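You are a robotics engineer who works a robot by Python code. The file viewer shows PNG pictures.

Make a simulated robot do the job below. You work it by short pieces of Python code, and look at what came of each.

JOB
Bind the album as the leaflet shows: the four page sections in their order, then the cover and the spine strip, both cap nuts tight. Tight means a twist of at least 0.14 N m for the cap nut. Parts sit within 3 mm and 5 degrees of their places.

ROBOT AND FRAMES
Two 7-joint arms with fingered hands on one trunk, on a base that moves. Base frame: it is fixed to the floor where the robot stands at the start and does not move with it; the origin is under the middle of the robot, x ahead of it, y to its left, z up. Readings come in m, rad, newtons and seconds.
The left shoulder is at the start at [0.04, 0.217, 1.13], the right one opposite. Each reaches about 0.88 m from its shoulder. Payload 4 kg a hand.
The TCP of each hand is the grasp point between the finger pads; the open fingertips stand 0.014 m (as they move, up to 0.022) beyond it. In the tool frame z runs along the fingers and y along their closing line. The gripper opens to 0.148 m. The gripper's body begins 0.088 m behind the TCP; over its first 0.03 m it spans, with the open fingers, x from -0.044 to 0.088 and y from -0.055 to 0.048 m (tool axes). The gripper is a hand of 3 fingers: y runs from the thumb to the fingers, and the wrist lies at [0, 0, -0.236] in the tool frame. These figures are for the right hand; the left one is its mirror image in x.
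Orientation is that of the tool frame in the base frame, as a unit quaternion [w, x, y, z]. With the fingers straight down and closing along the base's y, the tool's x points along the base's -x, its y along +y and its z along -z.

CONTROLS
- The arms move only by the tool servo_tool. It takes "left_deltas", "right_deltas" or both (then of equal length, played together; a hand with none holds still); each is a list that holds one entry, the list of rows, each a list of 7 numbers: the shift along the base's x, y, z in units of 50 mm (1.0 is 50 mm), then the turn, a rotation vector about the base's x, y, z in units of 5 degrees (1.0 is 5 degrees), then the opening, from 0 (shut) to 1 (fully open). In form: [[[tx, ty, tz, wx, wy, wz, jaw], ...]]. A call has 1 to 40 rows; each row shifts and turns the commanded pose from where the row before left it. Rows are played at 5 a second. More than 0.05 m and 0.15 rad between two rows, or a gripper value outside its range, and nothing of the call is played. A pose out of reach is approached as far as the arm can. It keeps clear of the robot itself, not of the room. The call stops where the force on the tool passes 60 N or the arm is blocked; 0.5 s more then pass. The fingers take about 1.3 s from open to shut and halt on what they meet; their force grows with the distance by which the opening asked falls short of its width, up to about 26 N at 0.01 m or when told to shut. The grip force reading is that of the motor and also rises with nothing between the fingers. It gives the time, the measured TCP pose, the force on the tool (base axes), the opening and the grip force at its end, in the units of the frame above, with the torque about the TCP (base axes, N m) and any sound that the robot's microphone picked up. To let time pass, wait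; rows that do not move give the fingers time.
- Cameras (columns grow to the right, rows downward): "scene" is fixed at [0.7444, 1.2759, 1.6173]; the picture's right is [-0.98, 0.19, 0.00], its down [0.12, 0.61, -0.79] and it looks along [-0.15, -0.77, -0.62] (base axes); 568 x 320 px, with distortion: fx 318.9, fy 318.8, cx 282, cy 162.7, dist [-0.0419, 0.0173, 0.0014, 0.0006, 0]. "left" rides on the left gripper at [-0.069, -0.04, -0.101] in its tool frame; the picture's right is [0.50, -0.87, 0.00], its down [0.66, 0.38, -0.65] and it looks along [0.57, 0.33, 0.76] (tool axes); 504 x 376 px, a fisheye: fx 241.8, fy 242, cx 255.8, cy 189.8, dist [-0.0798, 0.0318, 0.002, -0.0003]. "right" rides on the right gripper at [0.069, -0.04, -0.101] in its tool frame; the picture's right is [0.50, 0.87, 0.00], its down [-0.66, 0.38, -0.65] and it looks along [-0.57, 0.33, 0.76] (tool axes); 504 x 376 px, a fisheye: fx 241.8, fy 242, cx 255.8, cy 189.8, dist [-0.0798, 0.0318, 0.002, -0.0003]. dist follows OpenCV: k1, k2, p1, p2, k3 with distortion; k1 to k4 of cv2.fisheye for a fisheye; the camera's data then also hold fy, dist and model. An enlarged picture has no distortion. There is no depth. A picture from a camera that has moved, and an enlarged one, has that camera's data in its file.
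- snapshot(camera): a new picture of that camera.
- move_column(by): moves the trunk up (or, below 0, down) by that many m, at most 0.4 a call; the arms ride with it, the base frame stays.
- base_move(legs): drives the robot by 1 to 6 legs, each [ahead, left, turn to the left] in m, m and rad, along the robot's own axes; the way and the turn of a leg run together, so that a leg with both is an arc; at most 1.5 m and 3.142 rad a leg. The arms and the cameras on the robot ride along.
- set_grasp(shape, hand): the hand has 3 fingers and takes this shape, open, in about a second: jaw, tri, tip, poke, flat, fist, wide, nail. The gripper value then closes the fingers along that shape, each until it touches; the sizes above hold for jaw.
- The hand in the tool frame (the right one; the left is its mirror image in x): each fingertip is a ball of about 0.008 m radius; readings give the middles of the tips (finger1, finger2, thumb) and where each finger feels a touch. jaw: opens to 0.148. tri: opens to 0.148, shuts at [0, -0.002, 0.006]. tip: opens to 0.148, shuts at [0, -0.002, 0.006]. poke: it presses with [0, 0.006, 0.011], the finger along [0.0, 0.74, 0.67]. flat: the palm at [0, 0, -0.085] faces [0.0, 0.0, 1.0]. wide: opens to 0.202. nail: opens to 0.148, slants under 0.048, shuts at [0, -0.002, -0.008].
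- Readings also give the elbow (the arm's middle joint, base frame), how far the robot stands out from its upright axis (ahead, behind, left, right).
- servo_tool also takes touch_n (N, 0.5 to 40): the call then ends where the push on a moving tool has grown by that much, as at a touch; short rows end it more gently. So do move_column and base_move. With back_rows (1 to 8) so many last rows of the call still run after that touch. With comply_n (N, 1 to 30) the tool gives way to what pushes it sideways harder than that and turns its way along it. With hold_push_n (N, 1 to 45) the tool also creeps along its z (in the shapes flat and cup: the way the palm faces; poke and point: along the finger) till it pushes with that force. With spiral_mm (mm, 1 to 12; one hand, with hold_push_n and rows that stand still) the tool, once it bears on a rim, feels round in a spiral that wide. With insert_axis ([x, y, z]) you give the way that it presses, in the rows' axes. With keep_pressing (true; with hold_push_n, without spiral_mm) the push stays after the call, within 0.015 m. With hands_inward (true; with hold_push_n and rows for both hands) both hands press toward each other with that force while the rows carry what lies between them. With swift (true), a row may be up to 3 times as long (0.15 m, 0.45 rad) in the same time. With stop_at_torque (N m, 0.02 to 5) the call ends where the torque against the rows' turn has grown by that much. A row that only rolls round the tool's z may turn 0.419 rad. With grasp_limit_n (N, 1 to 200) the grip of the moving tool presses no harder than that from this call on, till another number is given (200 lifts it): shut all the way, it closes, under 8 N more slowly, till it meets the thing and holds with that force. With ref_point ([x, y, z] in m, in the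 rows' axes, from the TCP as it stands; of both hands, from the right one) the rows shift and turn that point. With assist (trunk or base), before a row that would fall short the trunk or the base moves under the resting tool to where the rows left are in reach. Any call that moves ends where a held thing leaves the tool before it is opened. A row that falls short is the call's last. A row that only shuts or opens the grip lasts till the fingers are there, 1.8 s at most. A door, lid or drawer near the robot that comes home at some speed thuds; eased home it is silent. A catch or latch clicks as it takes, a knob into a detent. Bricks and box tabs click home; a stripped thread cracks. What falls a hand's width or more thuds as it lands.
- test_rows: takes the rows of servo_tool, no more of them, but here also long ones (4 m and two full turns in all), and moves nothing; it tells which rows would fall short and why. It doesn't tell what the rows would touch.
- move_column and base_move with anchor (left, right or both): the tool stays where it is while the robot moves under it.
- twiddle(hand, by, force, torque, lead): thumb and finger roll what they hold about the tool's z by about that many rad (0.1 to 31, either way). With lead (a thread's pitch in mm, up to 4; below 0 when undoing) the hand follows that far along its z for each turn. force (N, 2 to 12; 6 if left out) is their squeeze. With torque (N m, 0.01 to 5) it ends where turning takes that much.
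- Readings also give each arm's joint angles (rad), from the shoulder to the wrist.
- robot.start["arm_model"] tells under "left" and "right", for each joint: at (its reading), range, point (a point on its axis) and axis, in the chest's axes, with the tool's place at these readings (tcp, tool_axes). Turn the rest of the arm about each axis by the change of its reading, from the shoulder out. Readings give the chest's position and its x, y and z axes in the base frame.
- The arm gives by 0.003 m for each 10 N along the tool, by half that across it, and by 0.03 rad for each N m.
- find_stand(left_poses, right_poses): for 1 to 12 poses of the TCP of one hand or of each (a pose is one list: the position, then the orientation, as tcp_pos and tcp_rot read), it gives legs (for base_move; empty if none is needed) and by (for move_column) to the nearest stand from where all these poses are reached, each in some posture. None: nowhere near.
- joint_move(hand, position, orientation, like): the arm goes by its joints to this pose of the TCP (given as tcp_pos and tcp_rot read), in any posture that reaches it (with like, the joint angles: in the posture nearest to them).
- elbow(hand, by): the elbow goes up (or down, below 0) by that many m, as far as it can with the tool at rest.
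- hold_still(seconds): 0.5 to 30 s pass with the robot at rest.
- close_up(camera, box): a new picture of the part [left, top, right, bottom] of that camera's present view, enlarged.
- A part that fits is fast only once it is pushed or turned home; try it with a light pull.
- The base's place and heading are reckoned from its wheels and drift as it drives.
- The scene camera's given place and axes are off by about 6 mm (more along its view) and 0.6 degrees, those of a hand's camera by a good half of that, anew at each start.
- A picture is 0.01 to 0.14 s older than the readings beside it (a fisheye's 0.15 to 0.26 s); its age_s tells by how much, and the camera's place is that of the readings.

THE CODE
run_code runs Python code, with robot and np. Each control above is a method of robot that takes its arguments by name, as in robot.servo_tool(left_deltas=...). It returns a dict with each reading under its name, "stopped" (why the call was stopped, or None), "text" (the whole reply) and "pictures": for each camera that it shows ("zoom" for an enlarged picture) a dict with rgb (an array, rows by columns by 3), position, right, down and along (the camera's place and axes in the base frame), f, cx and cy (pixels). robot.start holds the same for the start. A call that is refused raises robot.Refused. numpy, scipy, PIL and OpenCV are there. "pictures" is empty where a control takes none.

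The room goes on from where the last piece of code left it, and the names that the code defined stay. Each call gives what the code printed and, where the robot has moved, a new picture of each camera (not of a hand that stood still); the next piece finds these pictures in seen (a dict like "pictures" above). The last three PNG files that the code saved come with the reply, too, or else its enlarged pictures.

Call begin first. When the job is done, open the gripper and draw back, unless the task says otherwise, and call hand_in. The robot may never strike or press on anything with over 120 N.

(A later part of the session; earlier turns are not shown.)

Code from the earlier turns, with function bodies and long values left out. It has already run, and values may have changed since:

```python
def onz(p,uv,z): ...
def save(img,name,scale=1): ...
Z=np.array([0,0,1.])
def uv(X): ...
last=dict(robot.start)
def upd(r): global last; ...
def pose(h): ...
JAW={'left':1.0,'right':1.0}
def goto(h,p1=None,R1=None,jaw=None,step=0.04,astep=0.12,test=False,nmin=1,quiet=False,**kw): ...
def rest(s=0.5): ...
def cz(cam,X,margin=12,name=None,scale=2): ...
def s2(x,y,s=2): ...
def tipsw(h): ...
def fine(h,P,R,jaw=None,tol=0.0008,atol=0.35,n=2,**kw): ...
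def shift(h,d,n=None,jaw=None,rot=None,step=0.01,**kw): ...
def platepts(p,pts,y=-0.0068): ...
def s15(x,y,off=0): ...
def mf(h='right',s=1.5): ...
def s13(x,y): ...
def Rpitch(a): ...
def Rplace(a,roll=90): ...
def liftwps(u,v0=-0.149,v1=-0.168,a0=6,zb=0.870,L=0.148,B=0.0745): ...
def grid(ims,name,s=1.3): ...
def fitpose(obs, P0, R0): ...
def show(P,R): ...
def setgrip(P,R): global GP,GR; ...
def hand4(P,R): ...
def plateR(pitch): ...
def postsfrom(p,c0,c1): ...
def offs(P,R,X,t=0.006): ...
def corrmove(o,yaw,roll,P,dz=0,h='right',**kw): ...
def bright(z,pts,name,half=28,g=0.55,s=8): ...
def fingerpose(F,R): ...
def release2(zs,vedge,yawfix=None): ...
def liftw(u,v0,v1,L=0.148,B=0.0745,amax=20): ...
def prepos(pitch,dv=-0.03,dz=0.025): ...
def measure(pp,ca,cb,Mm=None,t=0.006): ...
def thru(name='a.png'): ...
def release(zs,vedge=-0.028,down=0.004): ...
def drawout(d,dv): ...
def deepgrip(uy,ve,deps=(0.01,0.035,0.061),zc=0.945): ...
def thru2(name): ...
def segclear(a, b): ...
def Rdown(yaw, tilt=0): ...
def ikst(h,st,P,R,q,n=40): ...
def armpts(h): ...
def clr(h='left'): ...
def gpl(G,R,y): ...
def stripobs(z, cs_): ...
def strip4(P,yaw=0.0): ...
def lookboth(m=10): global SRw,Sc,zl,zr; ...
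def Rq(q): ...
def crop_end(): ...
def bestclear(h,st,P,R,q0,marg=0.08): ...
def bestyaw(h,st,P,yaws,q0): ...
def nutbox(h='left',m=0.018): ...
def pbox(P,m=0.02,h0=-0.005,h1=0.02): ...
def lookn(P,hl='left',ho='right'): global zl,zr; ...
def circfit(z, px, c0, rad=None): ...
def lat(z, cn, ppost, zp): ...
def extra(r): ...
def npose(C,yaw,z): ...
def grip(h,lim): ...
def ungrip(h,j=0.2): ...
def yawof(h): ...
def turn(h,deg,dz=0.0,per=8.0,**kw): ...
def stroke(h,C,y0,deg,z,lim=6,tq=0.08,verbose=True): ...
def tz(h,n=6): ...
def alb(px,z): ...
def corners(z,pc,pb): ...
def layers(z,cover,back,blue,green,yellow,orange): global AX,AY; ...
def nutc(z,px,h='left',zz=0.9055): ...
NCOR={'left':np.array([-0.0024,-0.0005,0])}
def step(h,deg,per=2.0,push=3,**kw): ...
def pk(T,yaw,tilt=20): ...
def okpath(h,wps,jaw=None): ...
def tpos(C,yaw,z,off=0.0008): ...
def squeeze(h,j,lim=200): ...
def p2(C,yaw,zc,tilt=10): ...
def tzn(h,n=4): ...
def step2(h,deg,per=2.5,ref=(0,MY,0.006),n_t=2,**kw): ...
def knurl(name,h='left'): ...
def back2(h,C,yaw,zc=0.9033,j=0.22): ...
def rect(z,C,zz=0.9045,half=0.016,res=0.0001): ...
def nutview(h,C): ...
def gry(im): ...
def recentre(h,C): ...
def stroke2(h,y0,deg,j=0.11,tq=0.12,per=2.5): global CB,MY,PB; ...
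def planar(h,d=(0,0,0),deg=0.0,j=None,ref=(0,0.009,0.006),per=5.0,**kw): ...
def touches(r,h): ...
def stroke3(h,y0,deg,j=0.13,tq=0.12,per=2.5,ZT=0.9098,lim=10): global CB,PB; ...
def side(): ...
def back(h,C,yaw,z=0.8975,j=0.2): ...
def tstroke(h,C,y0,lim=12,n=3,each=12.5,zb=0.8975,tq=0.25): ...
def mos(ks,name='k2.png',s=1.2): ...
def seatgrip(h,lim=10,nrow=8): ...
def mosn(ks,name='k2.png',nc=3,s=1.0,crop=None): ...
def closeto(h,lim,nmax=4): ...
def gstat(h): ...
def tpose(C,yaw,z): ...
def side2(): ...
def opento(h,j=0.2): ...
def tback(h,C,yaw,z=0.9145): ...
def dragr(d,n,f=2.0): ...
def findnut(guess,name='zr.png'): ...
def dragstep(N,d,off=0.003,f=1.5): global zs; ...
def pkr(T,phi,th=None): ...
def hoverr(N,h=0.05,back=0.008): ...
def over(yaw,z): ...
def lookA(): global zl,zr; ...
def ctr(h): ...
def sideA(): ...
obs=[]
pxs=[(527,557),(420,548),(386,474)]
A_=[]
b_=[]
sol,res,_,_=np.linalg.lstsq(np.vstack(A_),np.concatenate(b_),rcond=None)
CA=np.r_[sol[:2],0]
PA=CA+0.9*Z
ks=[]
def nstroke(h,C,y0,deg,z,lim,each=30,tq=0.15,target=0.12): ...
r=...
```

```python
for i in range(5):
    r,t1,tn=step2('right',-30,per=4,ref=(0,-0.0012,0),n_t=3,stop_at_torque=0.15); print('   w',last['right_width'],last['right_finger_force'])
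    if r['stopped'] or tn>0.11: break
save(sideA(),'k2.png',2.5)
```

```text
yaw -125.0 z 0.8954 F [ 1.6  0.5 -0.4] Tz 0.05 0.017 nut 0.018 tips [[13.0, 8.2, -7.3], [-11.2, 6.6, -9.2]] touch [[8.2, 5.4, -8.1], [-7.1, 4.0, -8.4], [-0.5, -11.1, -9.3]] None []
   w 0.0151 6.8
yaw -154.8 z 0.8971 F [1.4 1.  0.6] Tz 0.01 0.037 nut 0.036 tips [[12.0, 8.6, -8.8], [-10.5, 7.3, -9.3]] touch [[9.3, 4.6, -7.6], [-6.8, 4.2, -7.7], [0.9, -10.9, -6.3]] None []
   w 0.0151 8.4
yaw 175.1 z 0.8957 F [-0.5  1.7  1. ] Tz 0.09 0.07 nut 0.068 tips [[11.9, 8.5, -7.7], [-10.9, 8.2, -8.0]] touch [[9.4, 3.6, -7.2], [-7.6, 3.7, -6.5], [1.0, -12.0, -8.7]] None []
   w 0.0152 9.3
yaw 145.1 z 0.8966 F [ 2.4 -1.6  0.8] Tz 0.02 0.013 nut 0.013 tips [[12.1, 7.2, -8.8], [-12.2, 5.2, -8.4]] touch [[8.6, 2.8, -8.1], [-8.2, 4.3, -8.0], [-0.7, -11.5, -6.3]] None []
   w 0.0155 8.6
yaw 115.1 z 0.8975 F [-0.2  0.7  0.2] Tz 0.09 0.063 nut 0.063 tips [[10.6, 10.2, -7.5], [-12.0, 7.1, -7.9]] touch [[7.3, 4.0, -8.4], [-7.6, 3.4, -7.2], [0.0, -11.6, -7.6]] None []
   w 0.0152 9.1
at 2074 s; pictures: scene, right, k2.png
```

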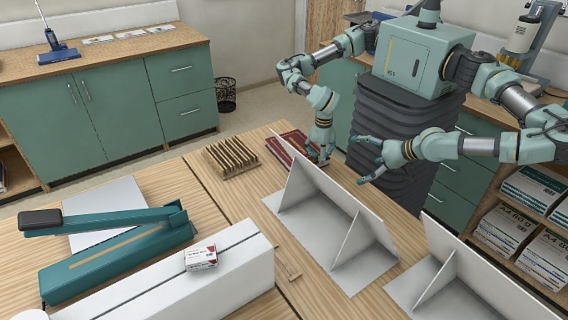

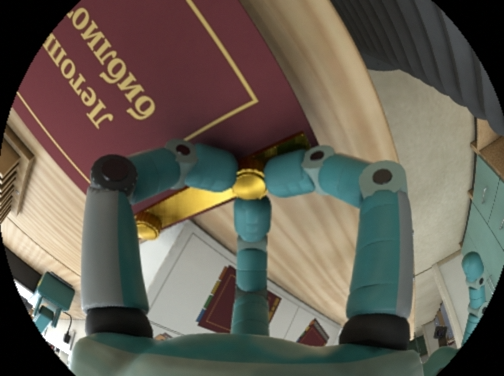

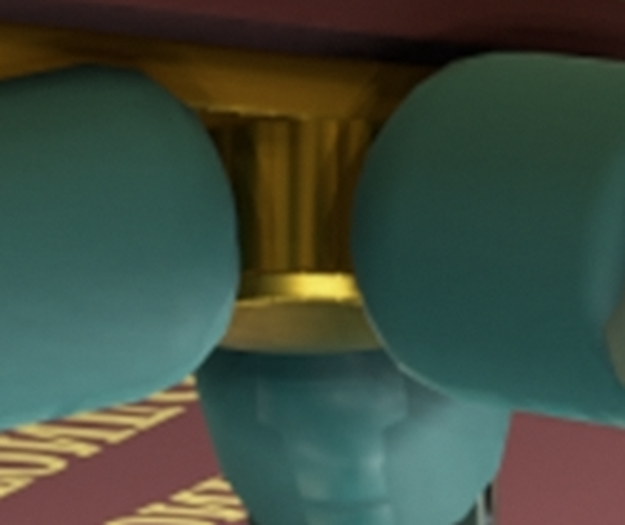

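```python
def nback(h,C,y0,z):
    if JAW[h]<0.19: opento(h,0.21)
    ya=yawof(h); d=(y0-ya)%360
    if d>330: d-=360
    for y in (ya,ya+d/2,y0):
        r=goto(h,*npose(C,y,z+0.003),quiet=True,astep=0.12)
        if r['stopped']: print('STOP',r['stopped']); return None
    return fine(h,*npose(C,y0,z),n=2)
if nback('right',CA,265,0.896):
    z=cz('right',pbox(PA,0.012,0.002,0.010),4,'o.png')
    r=closeto('right',10,1)
    if r['right_width']>0.0138:
        for i in range(5):
            r,t1,tn=step2('right',-30,per=4,ref=(0,-0.0012,0),n_t=3,stop_at_torque=0.15); print('   w',last['right_width'],last['right_finger_force'])
            if r['stopped'] or tn>0.11: break
save(sideA(),'k2.png',2.5)
```

```text
right at [0.555  0.1738 0.8957] err mm [ 0.2 -0.  -0.3] deg [ 0.06 -0.25  0.23] F [-1.2, 0.0, 1.2]
grip w 0.0122 g 9.4 z 0.895 F [-0.8 -1.1  2.6] Tz 0.04 [[8.3, 4.7, -0.7], [-9.1, 1.4, -0.6], [1.8, -10.4, -1.0]] [[12.6, 6.8, -7.4], [-12.0, 7.1, -7.9], [0.6, -15.7, -8.5]]
at 2089 s; pictures: scene, right, o.png, k2.png
```

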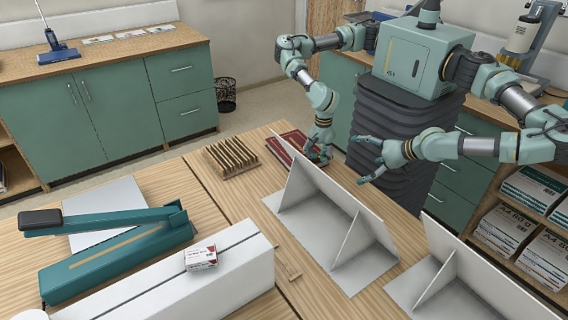

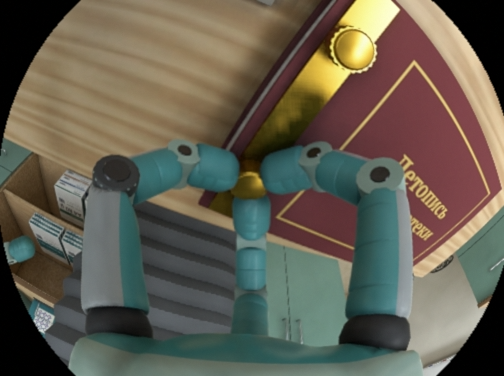

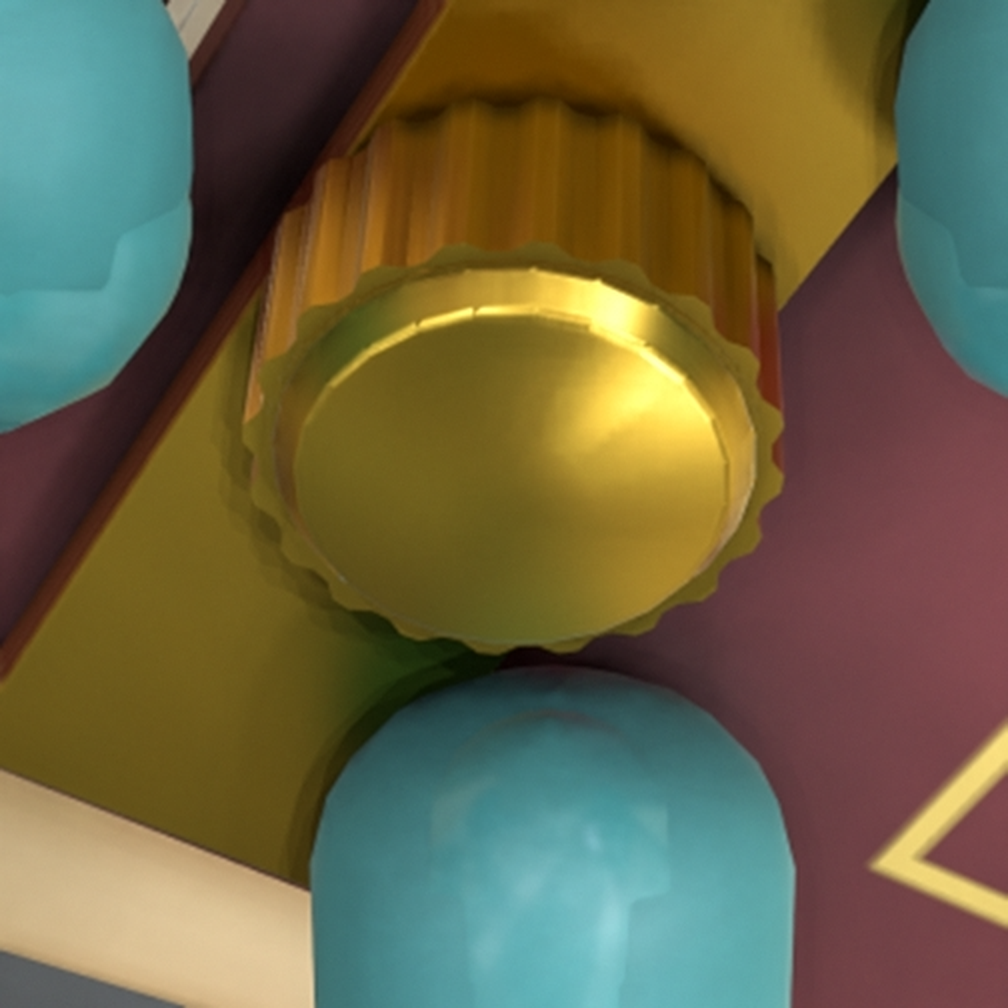

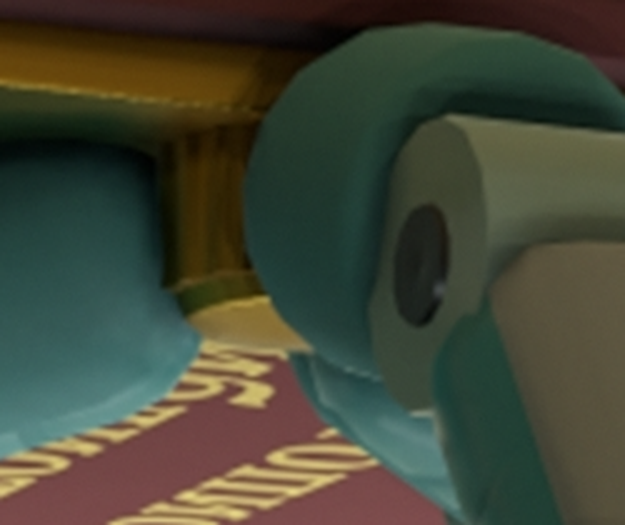

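```python
c=nutc(z,(511,481),'right',0.9058)
opento('right',0.23)
for i in range(3):
    r=goto('right',*npose(CA,265,0.965),step=0.015,quiet=True)
    if not r['stopped']: break
    print(r['stopped'])
assert pose('right')[0][2]>0.96
r=upd(robot.set_grasp(shape='tip',hand='right')); JAW['right']=1.0
opento('right',0.2); opento('right',0.2); print(last['right_fingertips'])
goto('right',*tpose(CA,250,0.925),step=0.015,quiet=True); fine('right',*tpose(CA,250,0.9145))
z=cz('right',pbox(PA,0.014,0.002,0.016),4,'o.png'); save(sideA(),'k2.png',2.5)
```

```text
nut centre [0.5567 0.1738 0.    ]
[[0.0204, 0.011, 0.0061], [-0.0196, 0.0105, 0.0058], [0.0005, -0.0236, 0.0063]]
right at [0.5536 0.176  0.9145] err mm [-1.3  1.2  0. ] deg [ 0.15  0.06 -0.21] F [0.3, 0.7, 0.4]
at 2103 s; pictures: scene, right, o.png, k2.png
```

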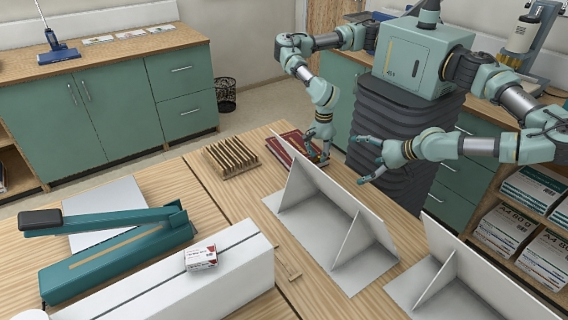

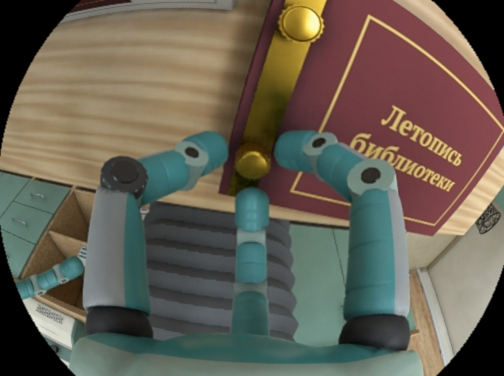

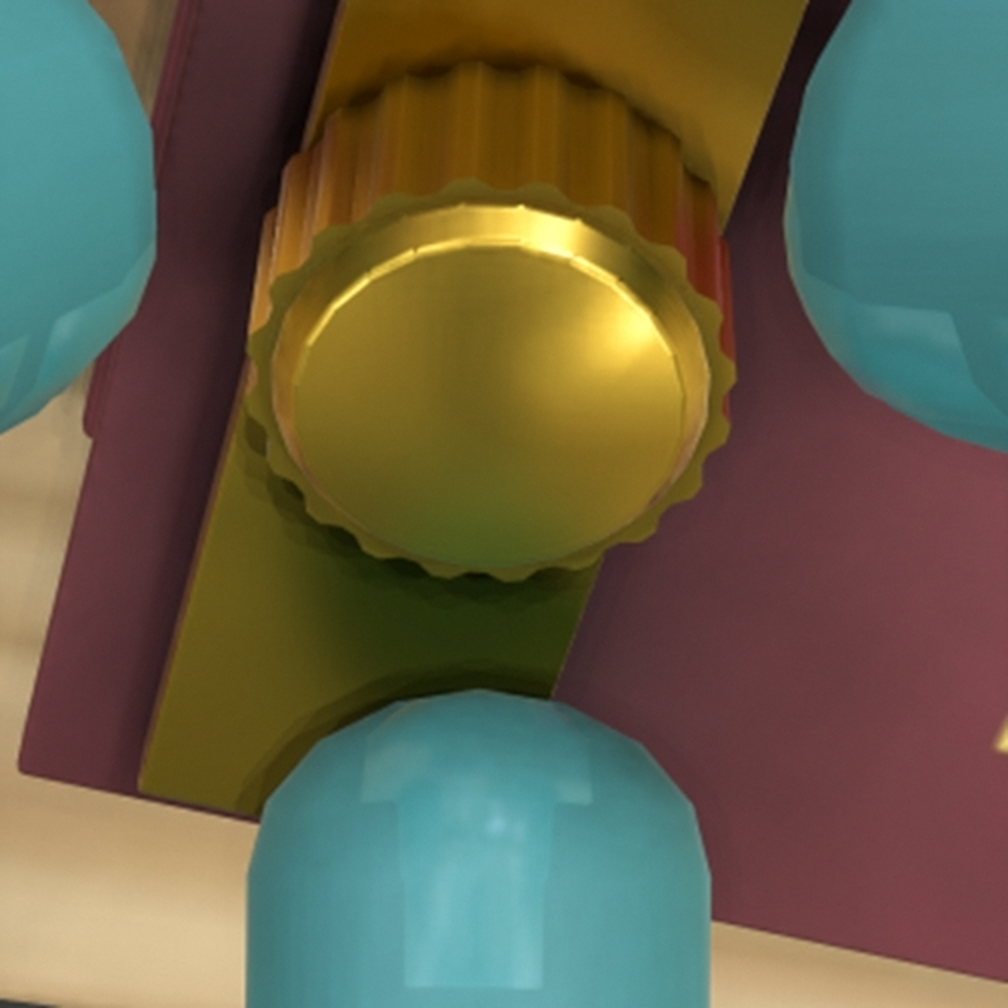

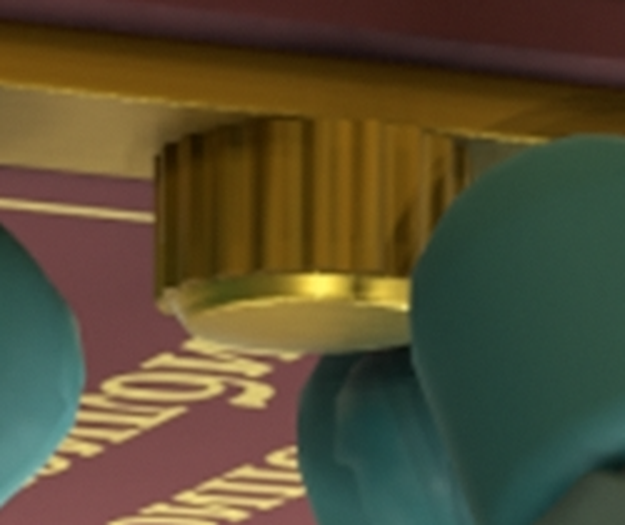

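```python
c2=nutc(z,(487,408),'right',0.9058); CA=(c+c2)/2; PA=CA+0.9*Z
fine('right',*tpose(CA,250,0.9135))
r=shift('right',[0,0,-0.006],n=12,touch_n=1.2); print(touches(r,'right'))
r=shift('right',[0,0,0.0012],n=2); r=rest(); print(uv(r['right_mean force']),touches(r,'right'))
k0=sideA(); closeto('right',10,1); k1=sideA()
closeto('right',20,2); k2=sideA()
mosn([k0,k1,k2],nc=2,s=2.5)
```

```text
nut centre [0.5575 0.1742 0.    ]
right at [0.557  0.1742 0.914 ] err mm [0.1 0.5 0.5] deg [ 0.08  0.21 -0.09] F [-0.4, -0.3, 0.6]
right t 2109.0 stop: None uvz [0.5559 0.1749 0.9095] F [-1.5, -0.5, 2.6] T [0.0, 0.03, -0.01] w 0.0309 g 0.1
[None, None, None]
right t 2109.5 stop: None uvz [0.5564 0.175  0.9119] F [-1.7, -1.2, 8.9] T [-0.13, 0.27, -0.02] w 0.0309 g 0.1
    right_touch: [-, [-0.0191, 0.01, 0.0135], -]
[-1.5412 -0.5448  4.74  ] [None, None, None]
grip w 0.0081 g 9.7 z 0.9123 F [-0.2  4.8 11.2] Tz 0.0 [[9.8, 9.3, 13.2], [-8.2, 9.7, 13.4], [-0.9, -2.1, 7.1]] [[13.4, 6.7, 5.3], [-12.4, 6.0, 6.1], [0.0, -5.1, 3.6]]
grip w 0.0087 g 9.9 z 0.9123 F [-0.2  4.5 10.9] Tz 0.02 [[9.9, 9.1, 12.7], [-8.1, 9.2, 13.5], [-0.1, -1.5, 7.0]] [[13.4, 6.7, 5.3], [-12.4, 6.0, 6.1], [-0.6, -5.7, 3.4]]
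at 2118 s; pictures: scene, right, k2.png
```

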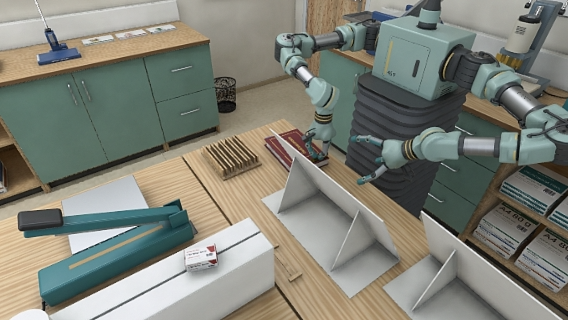

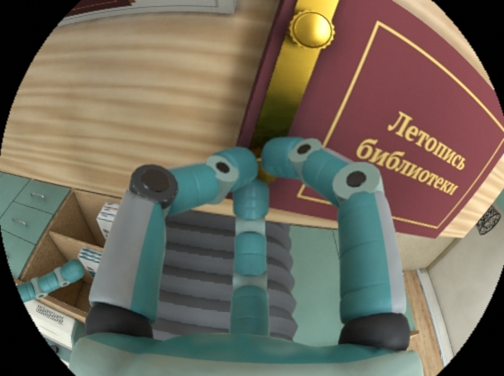

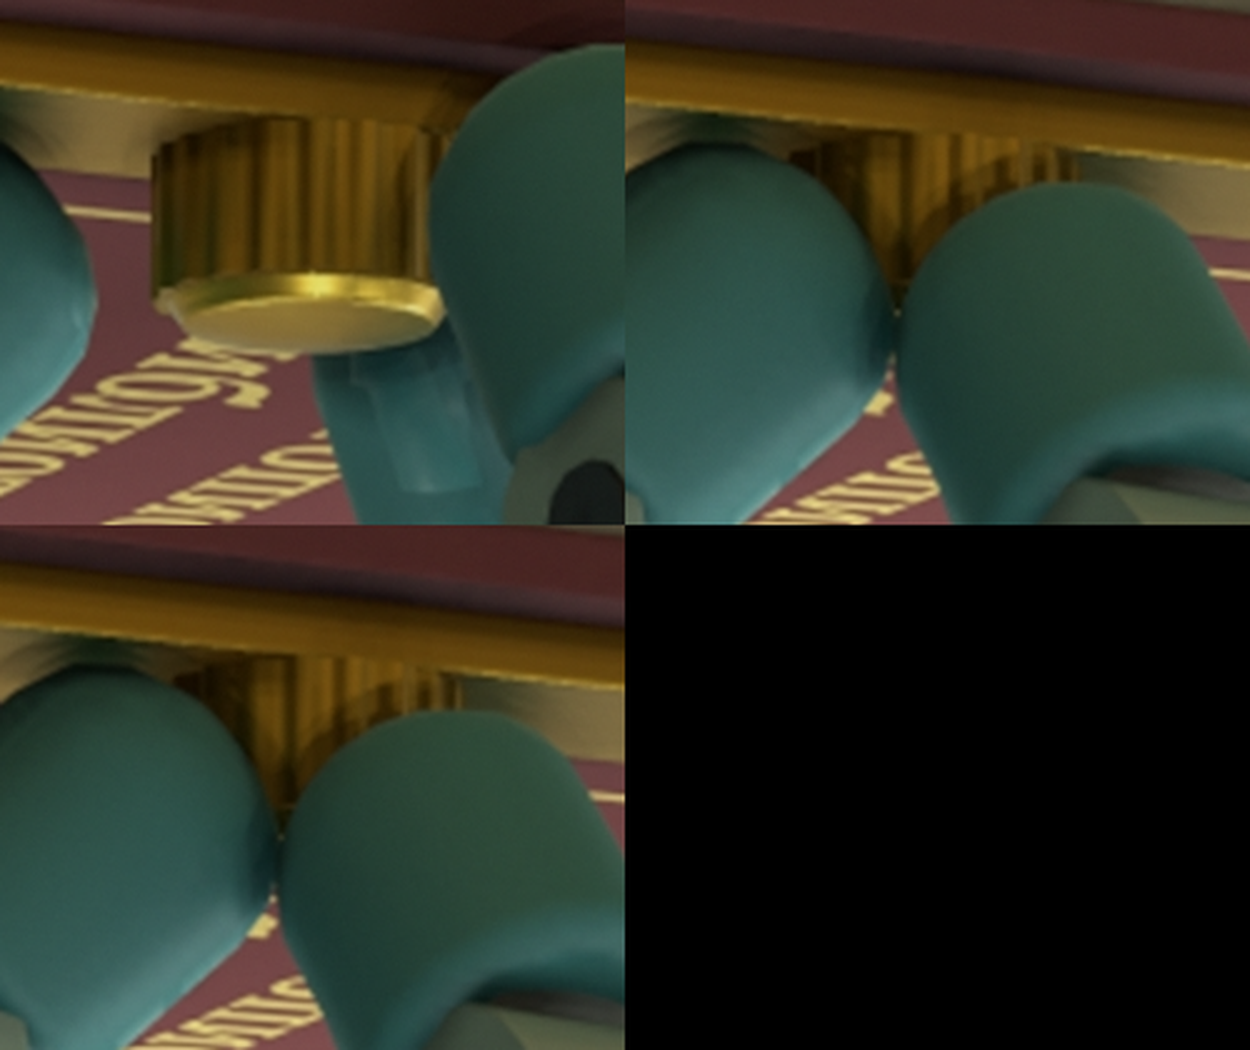

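```python
r=shift('right',[0,0,0.004],n=2,jaw=0.1)
opento('right',0.2)
for i in range(2):
    r=goto('right',*tpose(CA,250,0.925),step=0.01,quiet=True)
    if not r['stopped']: break
rest(); z=cz('right',pbox(PA,0.02,0.002,0.016),4,'o.png')
```

```text
right t 2118.8 stop: None uvz [0.5564 0.1745 0.9127] F [-0.8, 1.8, 3.5] T [0.04, 0.0, 0.0] w 0.0144 g 0.1
    right_touch: [[0.0101, 0.0071, 0.0077], -, [0.0004, -0.0046, 0.0074]]
at 2122 s; pictures: scene, right, o.png
```

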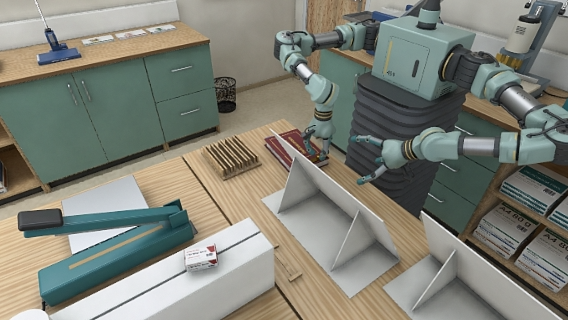

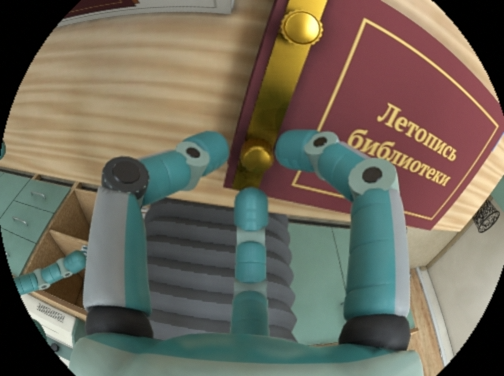

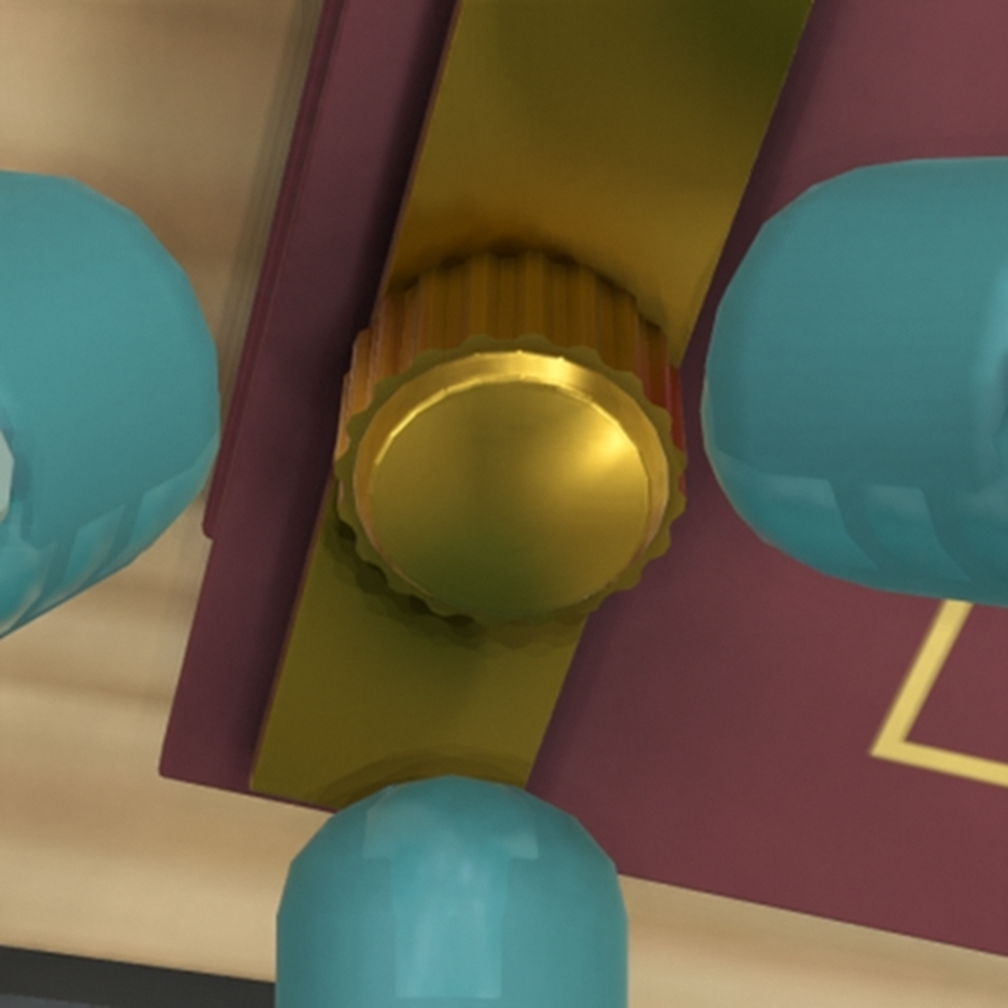

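```python
print(uv(pose('right')[0])); c=nutc(z,(509,499),'right',0.9058); CA=c.copy(); PA=CA+0.9*Z
for i in range(3):
    r=goto('right',*npose(CA,265,0.965),step=0.015,quiet=True)
    if not r['stopped']: break
    print(r['stopped'])
assert pose('right')[0][2]>0.96
r=upd(robot.set_grasp(shape='nail',hand='right')); JAW['right']=1.0
opento('right',0.21); opento('right',0.21); print(last['right_fingertips'])
goto('right',*npose(CA,265,0.915),step=0.015,quiet=True); fine('right',*npose(CA,265,0.8985))
z=cz('right',pbox(PA,0.012,0.002,0.010),4,'o.png'); save(sideA(),'k2.png',2.5)
```

```text
[0.5572 0.1737 0.9249]
nut centre [0.5569 0.1707 0.    ]
[[0.02, 0.0124, -0.0083], [-0.0199, 0.0121, -0.008], [0.0008, -0.0239, -0.0085]]
right at [0.5559 0.1695 0.8993] err mm [-0.9  0.1  0.8] deg [0.06 0.22 0.  ] F [-0.6, 0.3, -0.3]
at 2134 s; pictures: scene, right, o.png, k2.png
```

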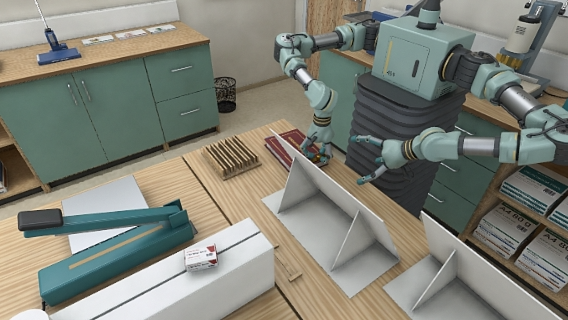

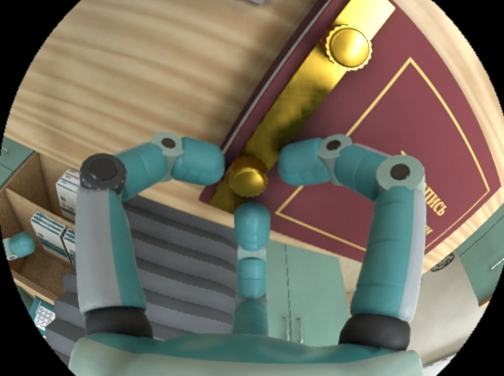

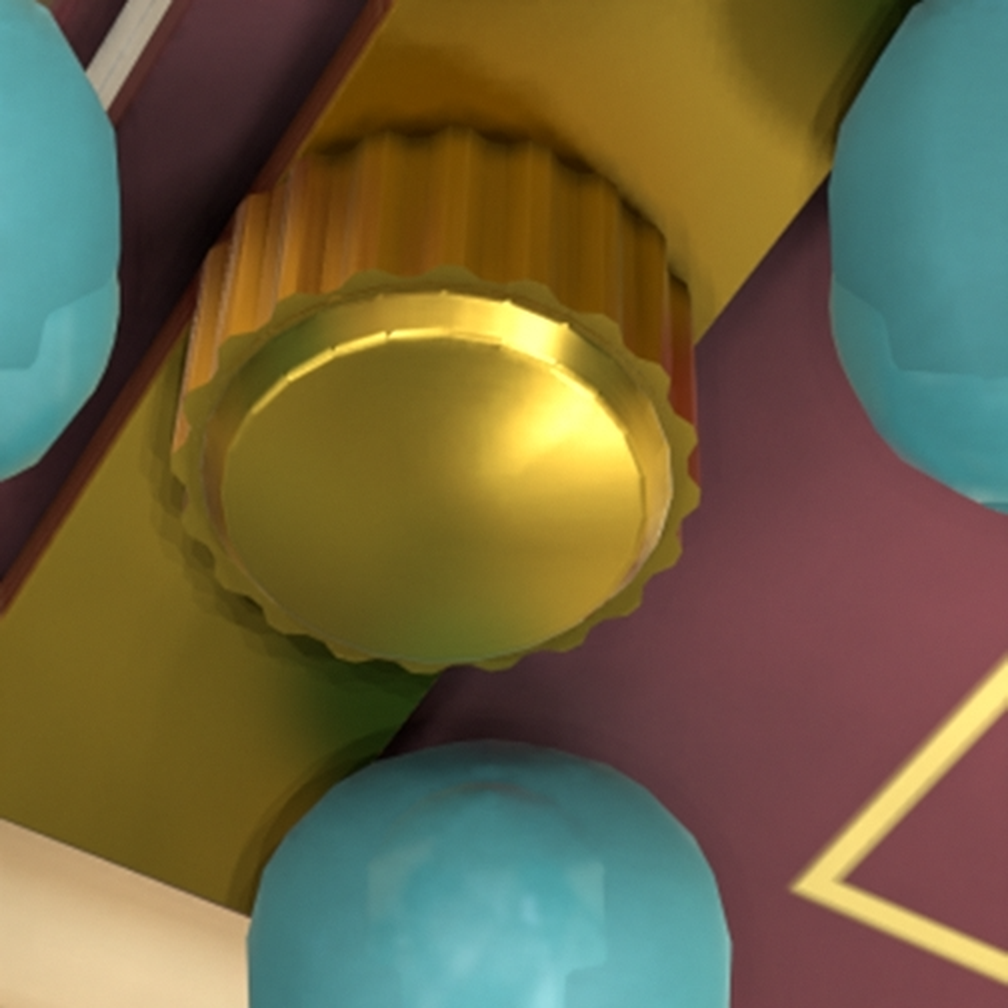

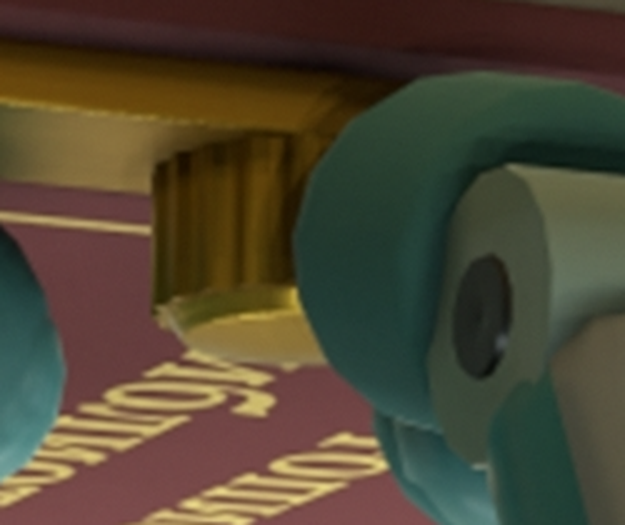

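```python
c2=nutc(z,(432,503),'right',0.9058); CA=(CA+2*c2)/3; PA=CA+0.9*Z
fine('right',*npose(CA,240,0.898),n=3)
k0=sideA(); closeto('right',10,1); k1=sideA()
closeto('right',20,2); k2=sideA()
mosn([k0,k1,k2],nc=2,s=2.5)
```

```text
nut centre [0.5563 0.1713 0.    ]
right at [0.5565 0.1699 0.8979] err mm [ 0.6 -0.1 -0.1] deg [ 0.2  -0.36 -0.07] F [-0.1, 0.2, 0.1]
grip w 0.0155 g 10.2 z 0.8981 F [-1.7 -0.9  1. ] Tz 0.02 [[6.3, 4.9, -4.2], [-10.2, 4.4, -4.8], [-0.2, -9.6, -4.4]] [[11.8, 6.9, -9.1], [-12.9, 8.4, -7.9], [-0.2, -16.0, -9.5]]
grip w 0.0152 g 20.1 z 0.898 F [-0.7 -0.2  1.3] Tz 0.06 [[5.0, 4.0, -2.8], [-9.5, 3.3, -2.9], [-0.2, -10.1, -3.3]] [[11.8, 6.9, -9.1], [-12.9, 8.4, -7.9], [-0.2, -16.0, -9.5]]
at 2146 s; pictures: scene, right, k2.png
```

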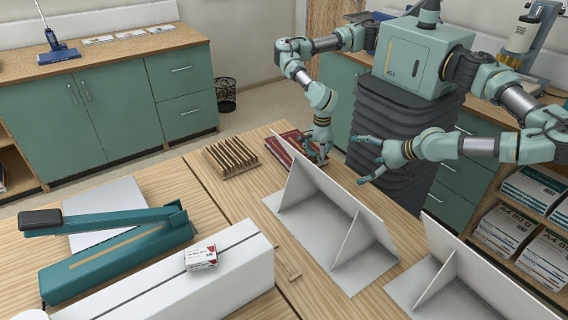

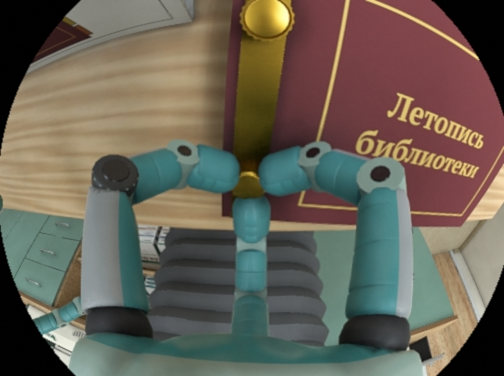

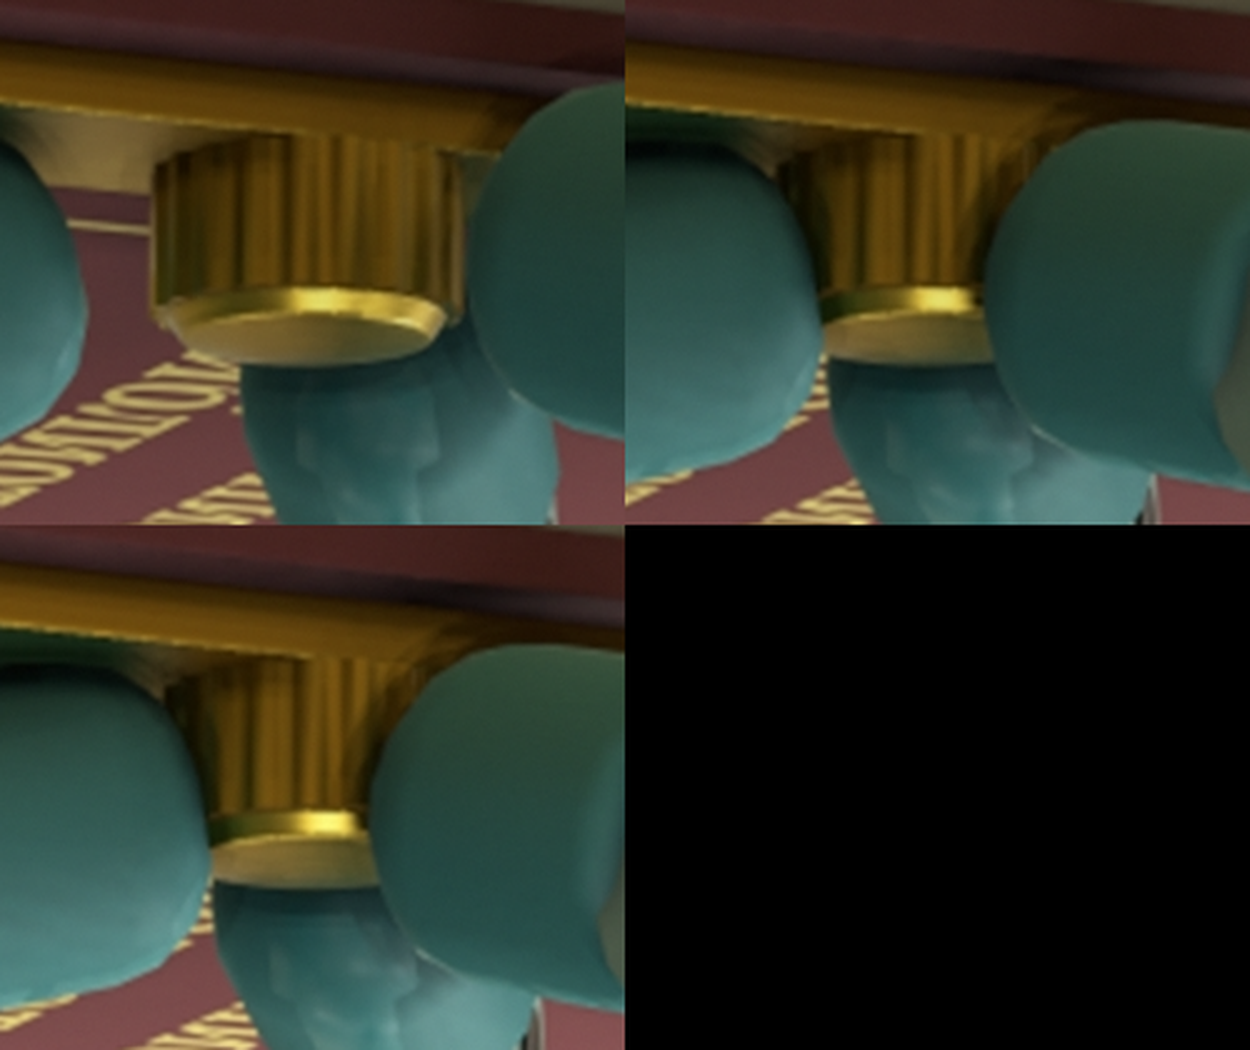

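```python
ks=[sideA()]
for i in range(5):
    r,t1,tn=step2('right',-12,per=3,ref=(0,-0.0012,0),n_t=4,stop_at_torque=0.25); print('   w',last['right_width'],last['right_finger_force'])
    ks.append(sideA())
    if r['stopped'] or tn>0.21 or last['right_width']<0.011: break
mosn(ks,nc=3,s=1.9)
```

```text
yaw -131.9 z 0.8982 F [ 0.3 -2.6  0.8] Tz 0.08 0.065 nut 0.067 tips [[11.9, 6.8, -8.6], [-12.9, 8.4, -7.9]] touch [[6.5, 4.4, -3.1], [-10.0, 3.0, -3.0], [-1.0, -10.7, -3.6]] None []
   w 0.0146 19.9
yaw -143.8 z 0.8983 F [-1.2 -2.6  1.4] Tz 0.1 0.083 nut 0.084 tips [[11.9, 6.8, -8.6], [-12.9, 8.4, -7.9]] touch [[6.9, 5.2, -3.3], [-10.0, 3.6, -2.5], [0.9, -10.2, -2.7]] None []
   w 0.0142 19.9
yaw -155.6 z 0.8973 F [ 0.7 -3.4  1.2] Tz 0.09 0.105 nut 0.109 tips [[11.9, 6.8, -8.6], [-12.9, 8.4, -7.9]] touch [[7.6, 4.9, -3.0], [-9.7, 3.7, -1.6], [-0.6, -9.0, -3.9]] None []
   w 0.0142 19.5
yaw -167.7 z 0.8972 F [ 0.4 -3.5  3.3] Tz 0.13 0.092 nut 0.097 tips [[11.9, 6.8, -8.6], [-12.9, 8.4, -7.9]] touch [[6.7, 5.4, -3.2], [-10.2, 3.0, -1.4], [-0.1, -9.8, -3.4]] None []
   w 0.0142 19.7
yaw -179.7 z 0.8997 F [-1.9 -1.7  0.7] Tz 0.13 0.155 nut 0.157 tips [[11.9, 6.8, -8.6], [-12.9, 8.4, -7.9]] touch [[7.5, 5.2, -3.1], [-9.4, 3.3, -2.6], [-0.6, -10.5, -4.6]] None []
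   w 0.0141 19.8
at 2162 s; pictures: scene, right, k2.png
```

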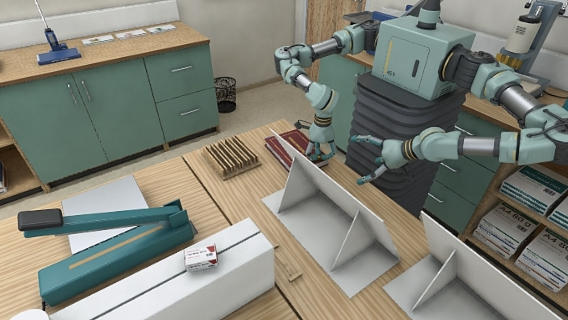

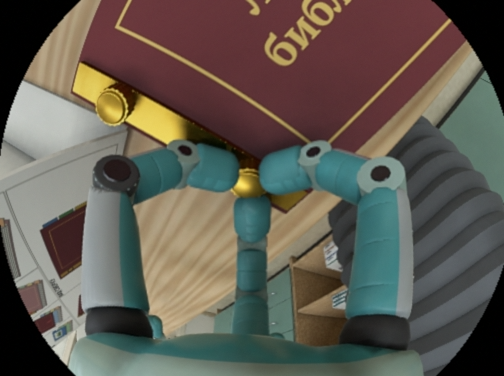

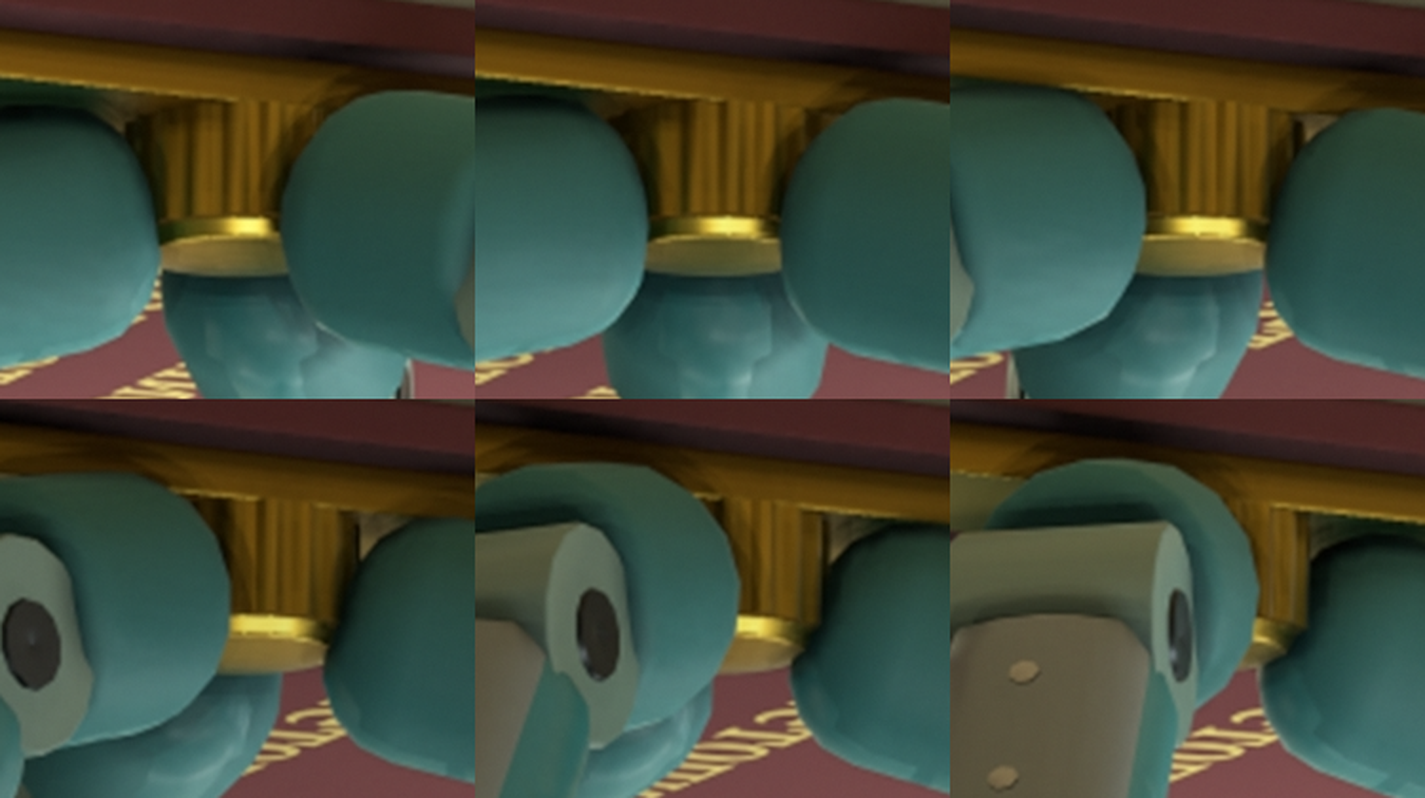

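```python
def knA(h='right',P=None):
    p,R=pose(h); c=p+R.apply([0,-0.001,0]); c[2]=0.9055
    return cz(h,pbox(c,0.011,-0.003,0.002),2,None)['rgb']
ks=[knA()]
for i in range(5):
    r,t1,tn=step2('right',-9,per=3,ref=(-0.001,-0.0007,0),n_t=5,stop_at_torque=0.25); print('   w',last['right_width'],last['right_finger_force'])
    ks.append(knA())
    if r['stopped'] or tn>0.21 or last['right_width']<0.011: break
mosn(ks,nc=3,s=0.95)
```

```text
yaw 171.4 z 0.8998 F [-1.6 -0.9  0.9] Tz 0.15 0.124 nut 0.123 tips [[11.9, 6.8, -8.6], [-12.9, 8.4, -7.9]] touch [[6.8, 3.6, -2.8], [-9.7, 3.5, -2.3], [-0.3, -11.0, -4.5]] None []
   w 0.0141 19.7
yaw 162.4 z 0.8999 F [-1.7 -0.9  0.6] Tz 0.17 0.144 nut 0.144 tips [[11.9, 6.8, -8.6], [-12.9, 8.4, -7.9]] touch [[7.0, 4.8, -3.4], [-9.9, 3.5, -1.3], [0.1, -10.5, -3.9]] None []
   w 0.0143 20.6
yaw 153.5 z 0.898 F [-1.5 -1.2  2.6] Tz 0.15 0.152 nut 0.152 tips [[11.9, 6.8, -8.6], [-12.9, 8.4, -7.9]] touch [[6.8, 4.9, -3.1], [-9.1, 3.5, -1.8], [-0.3, -10.7, -3.3]] None []
   w 0.0142 20.5
yaw 144.5 z 0.8979 F [-1.5 -1.3  3. ] Tz 0.16 0.152 nut 0.153 tips [[11.9, 6.8, -8.6], [-12.9, 8.4, -7.9]] touch [[6.1, 3.6, -3.3], [-8.9, 2.5, -1.4], [0.5, -11.0, -2.9]] None []
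   w 0.0145 19.6
yaw 135.4 z 0.8981 F [-1.   1.4  3. ] Tz 0.12 0.128 nut 0.126 tips [[11.9, 6.8, -8.6], [-12.1, 8.2, -8.2]] touch [[7.7, 2.9, -3.4], [-8.8, 4.1, -2.0], [-0.8, -10.8, -3.1]] None []
   w 0.0143 19.6
at 2181 s; pictures: scene, right, k2.png
```

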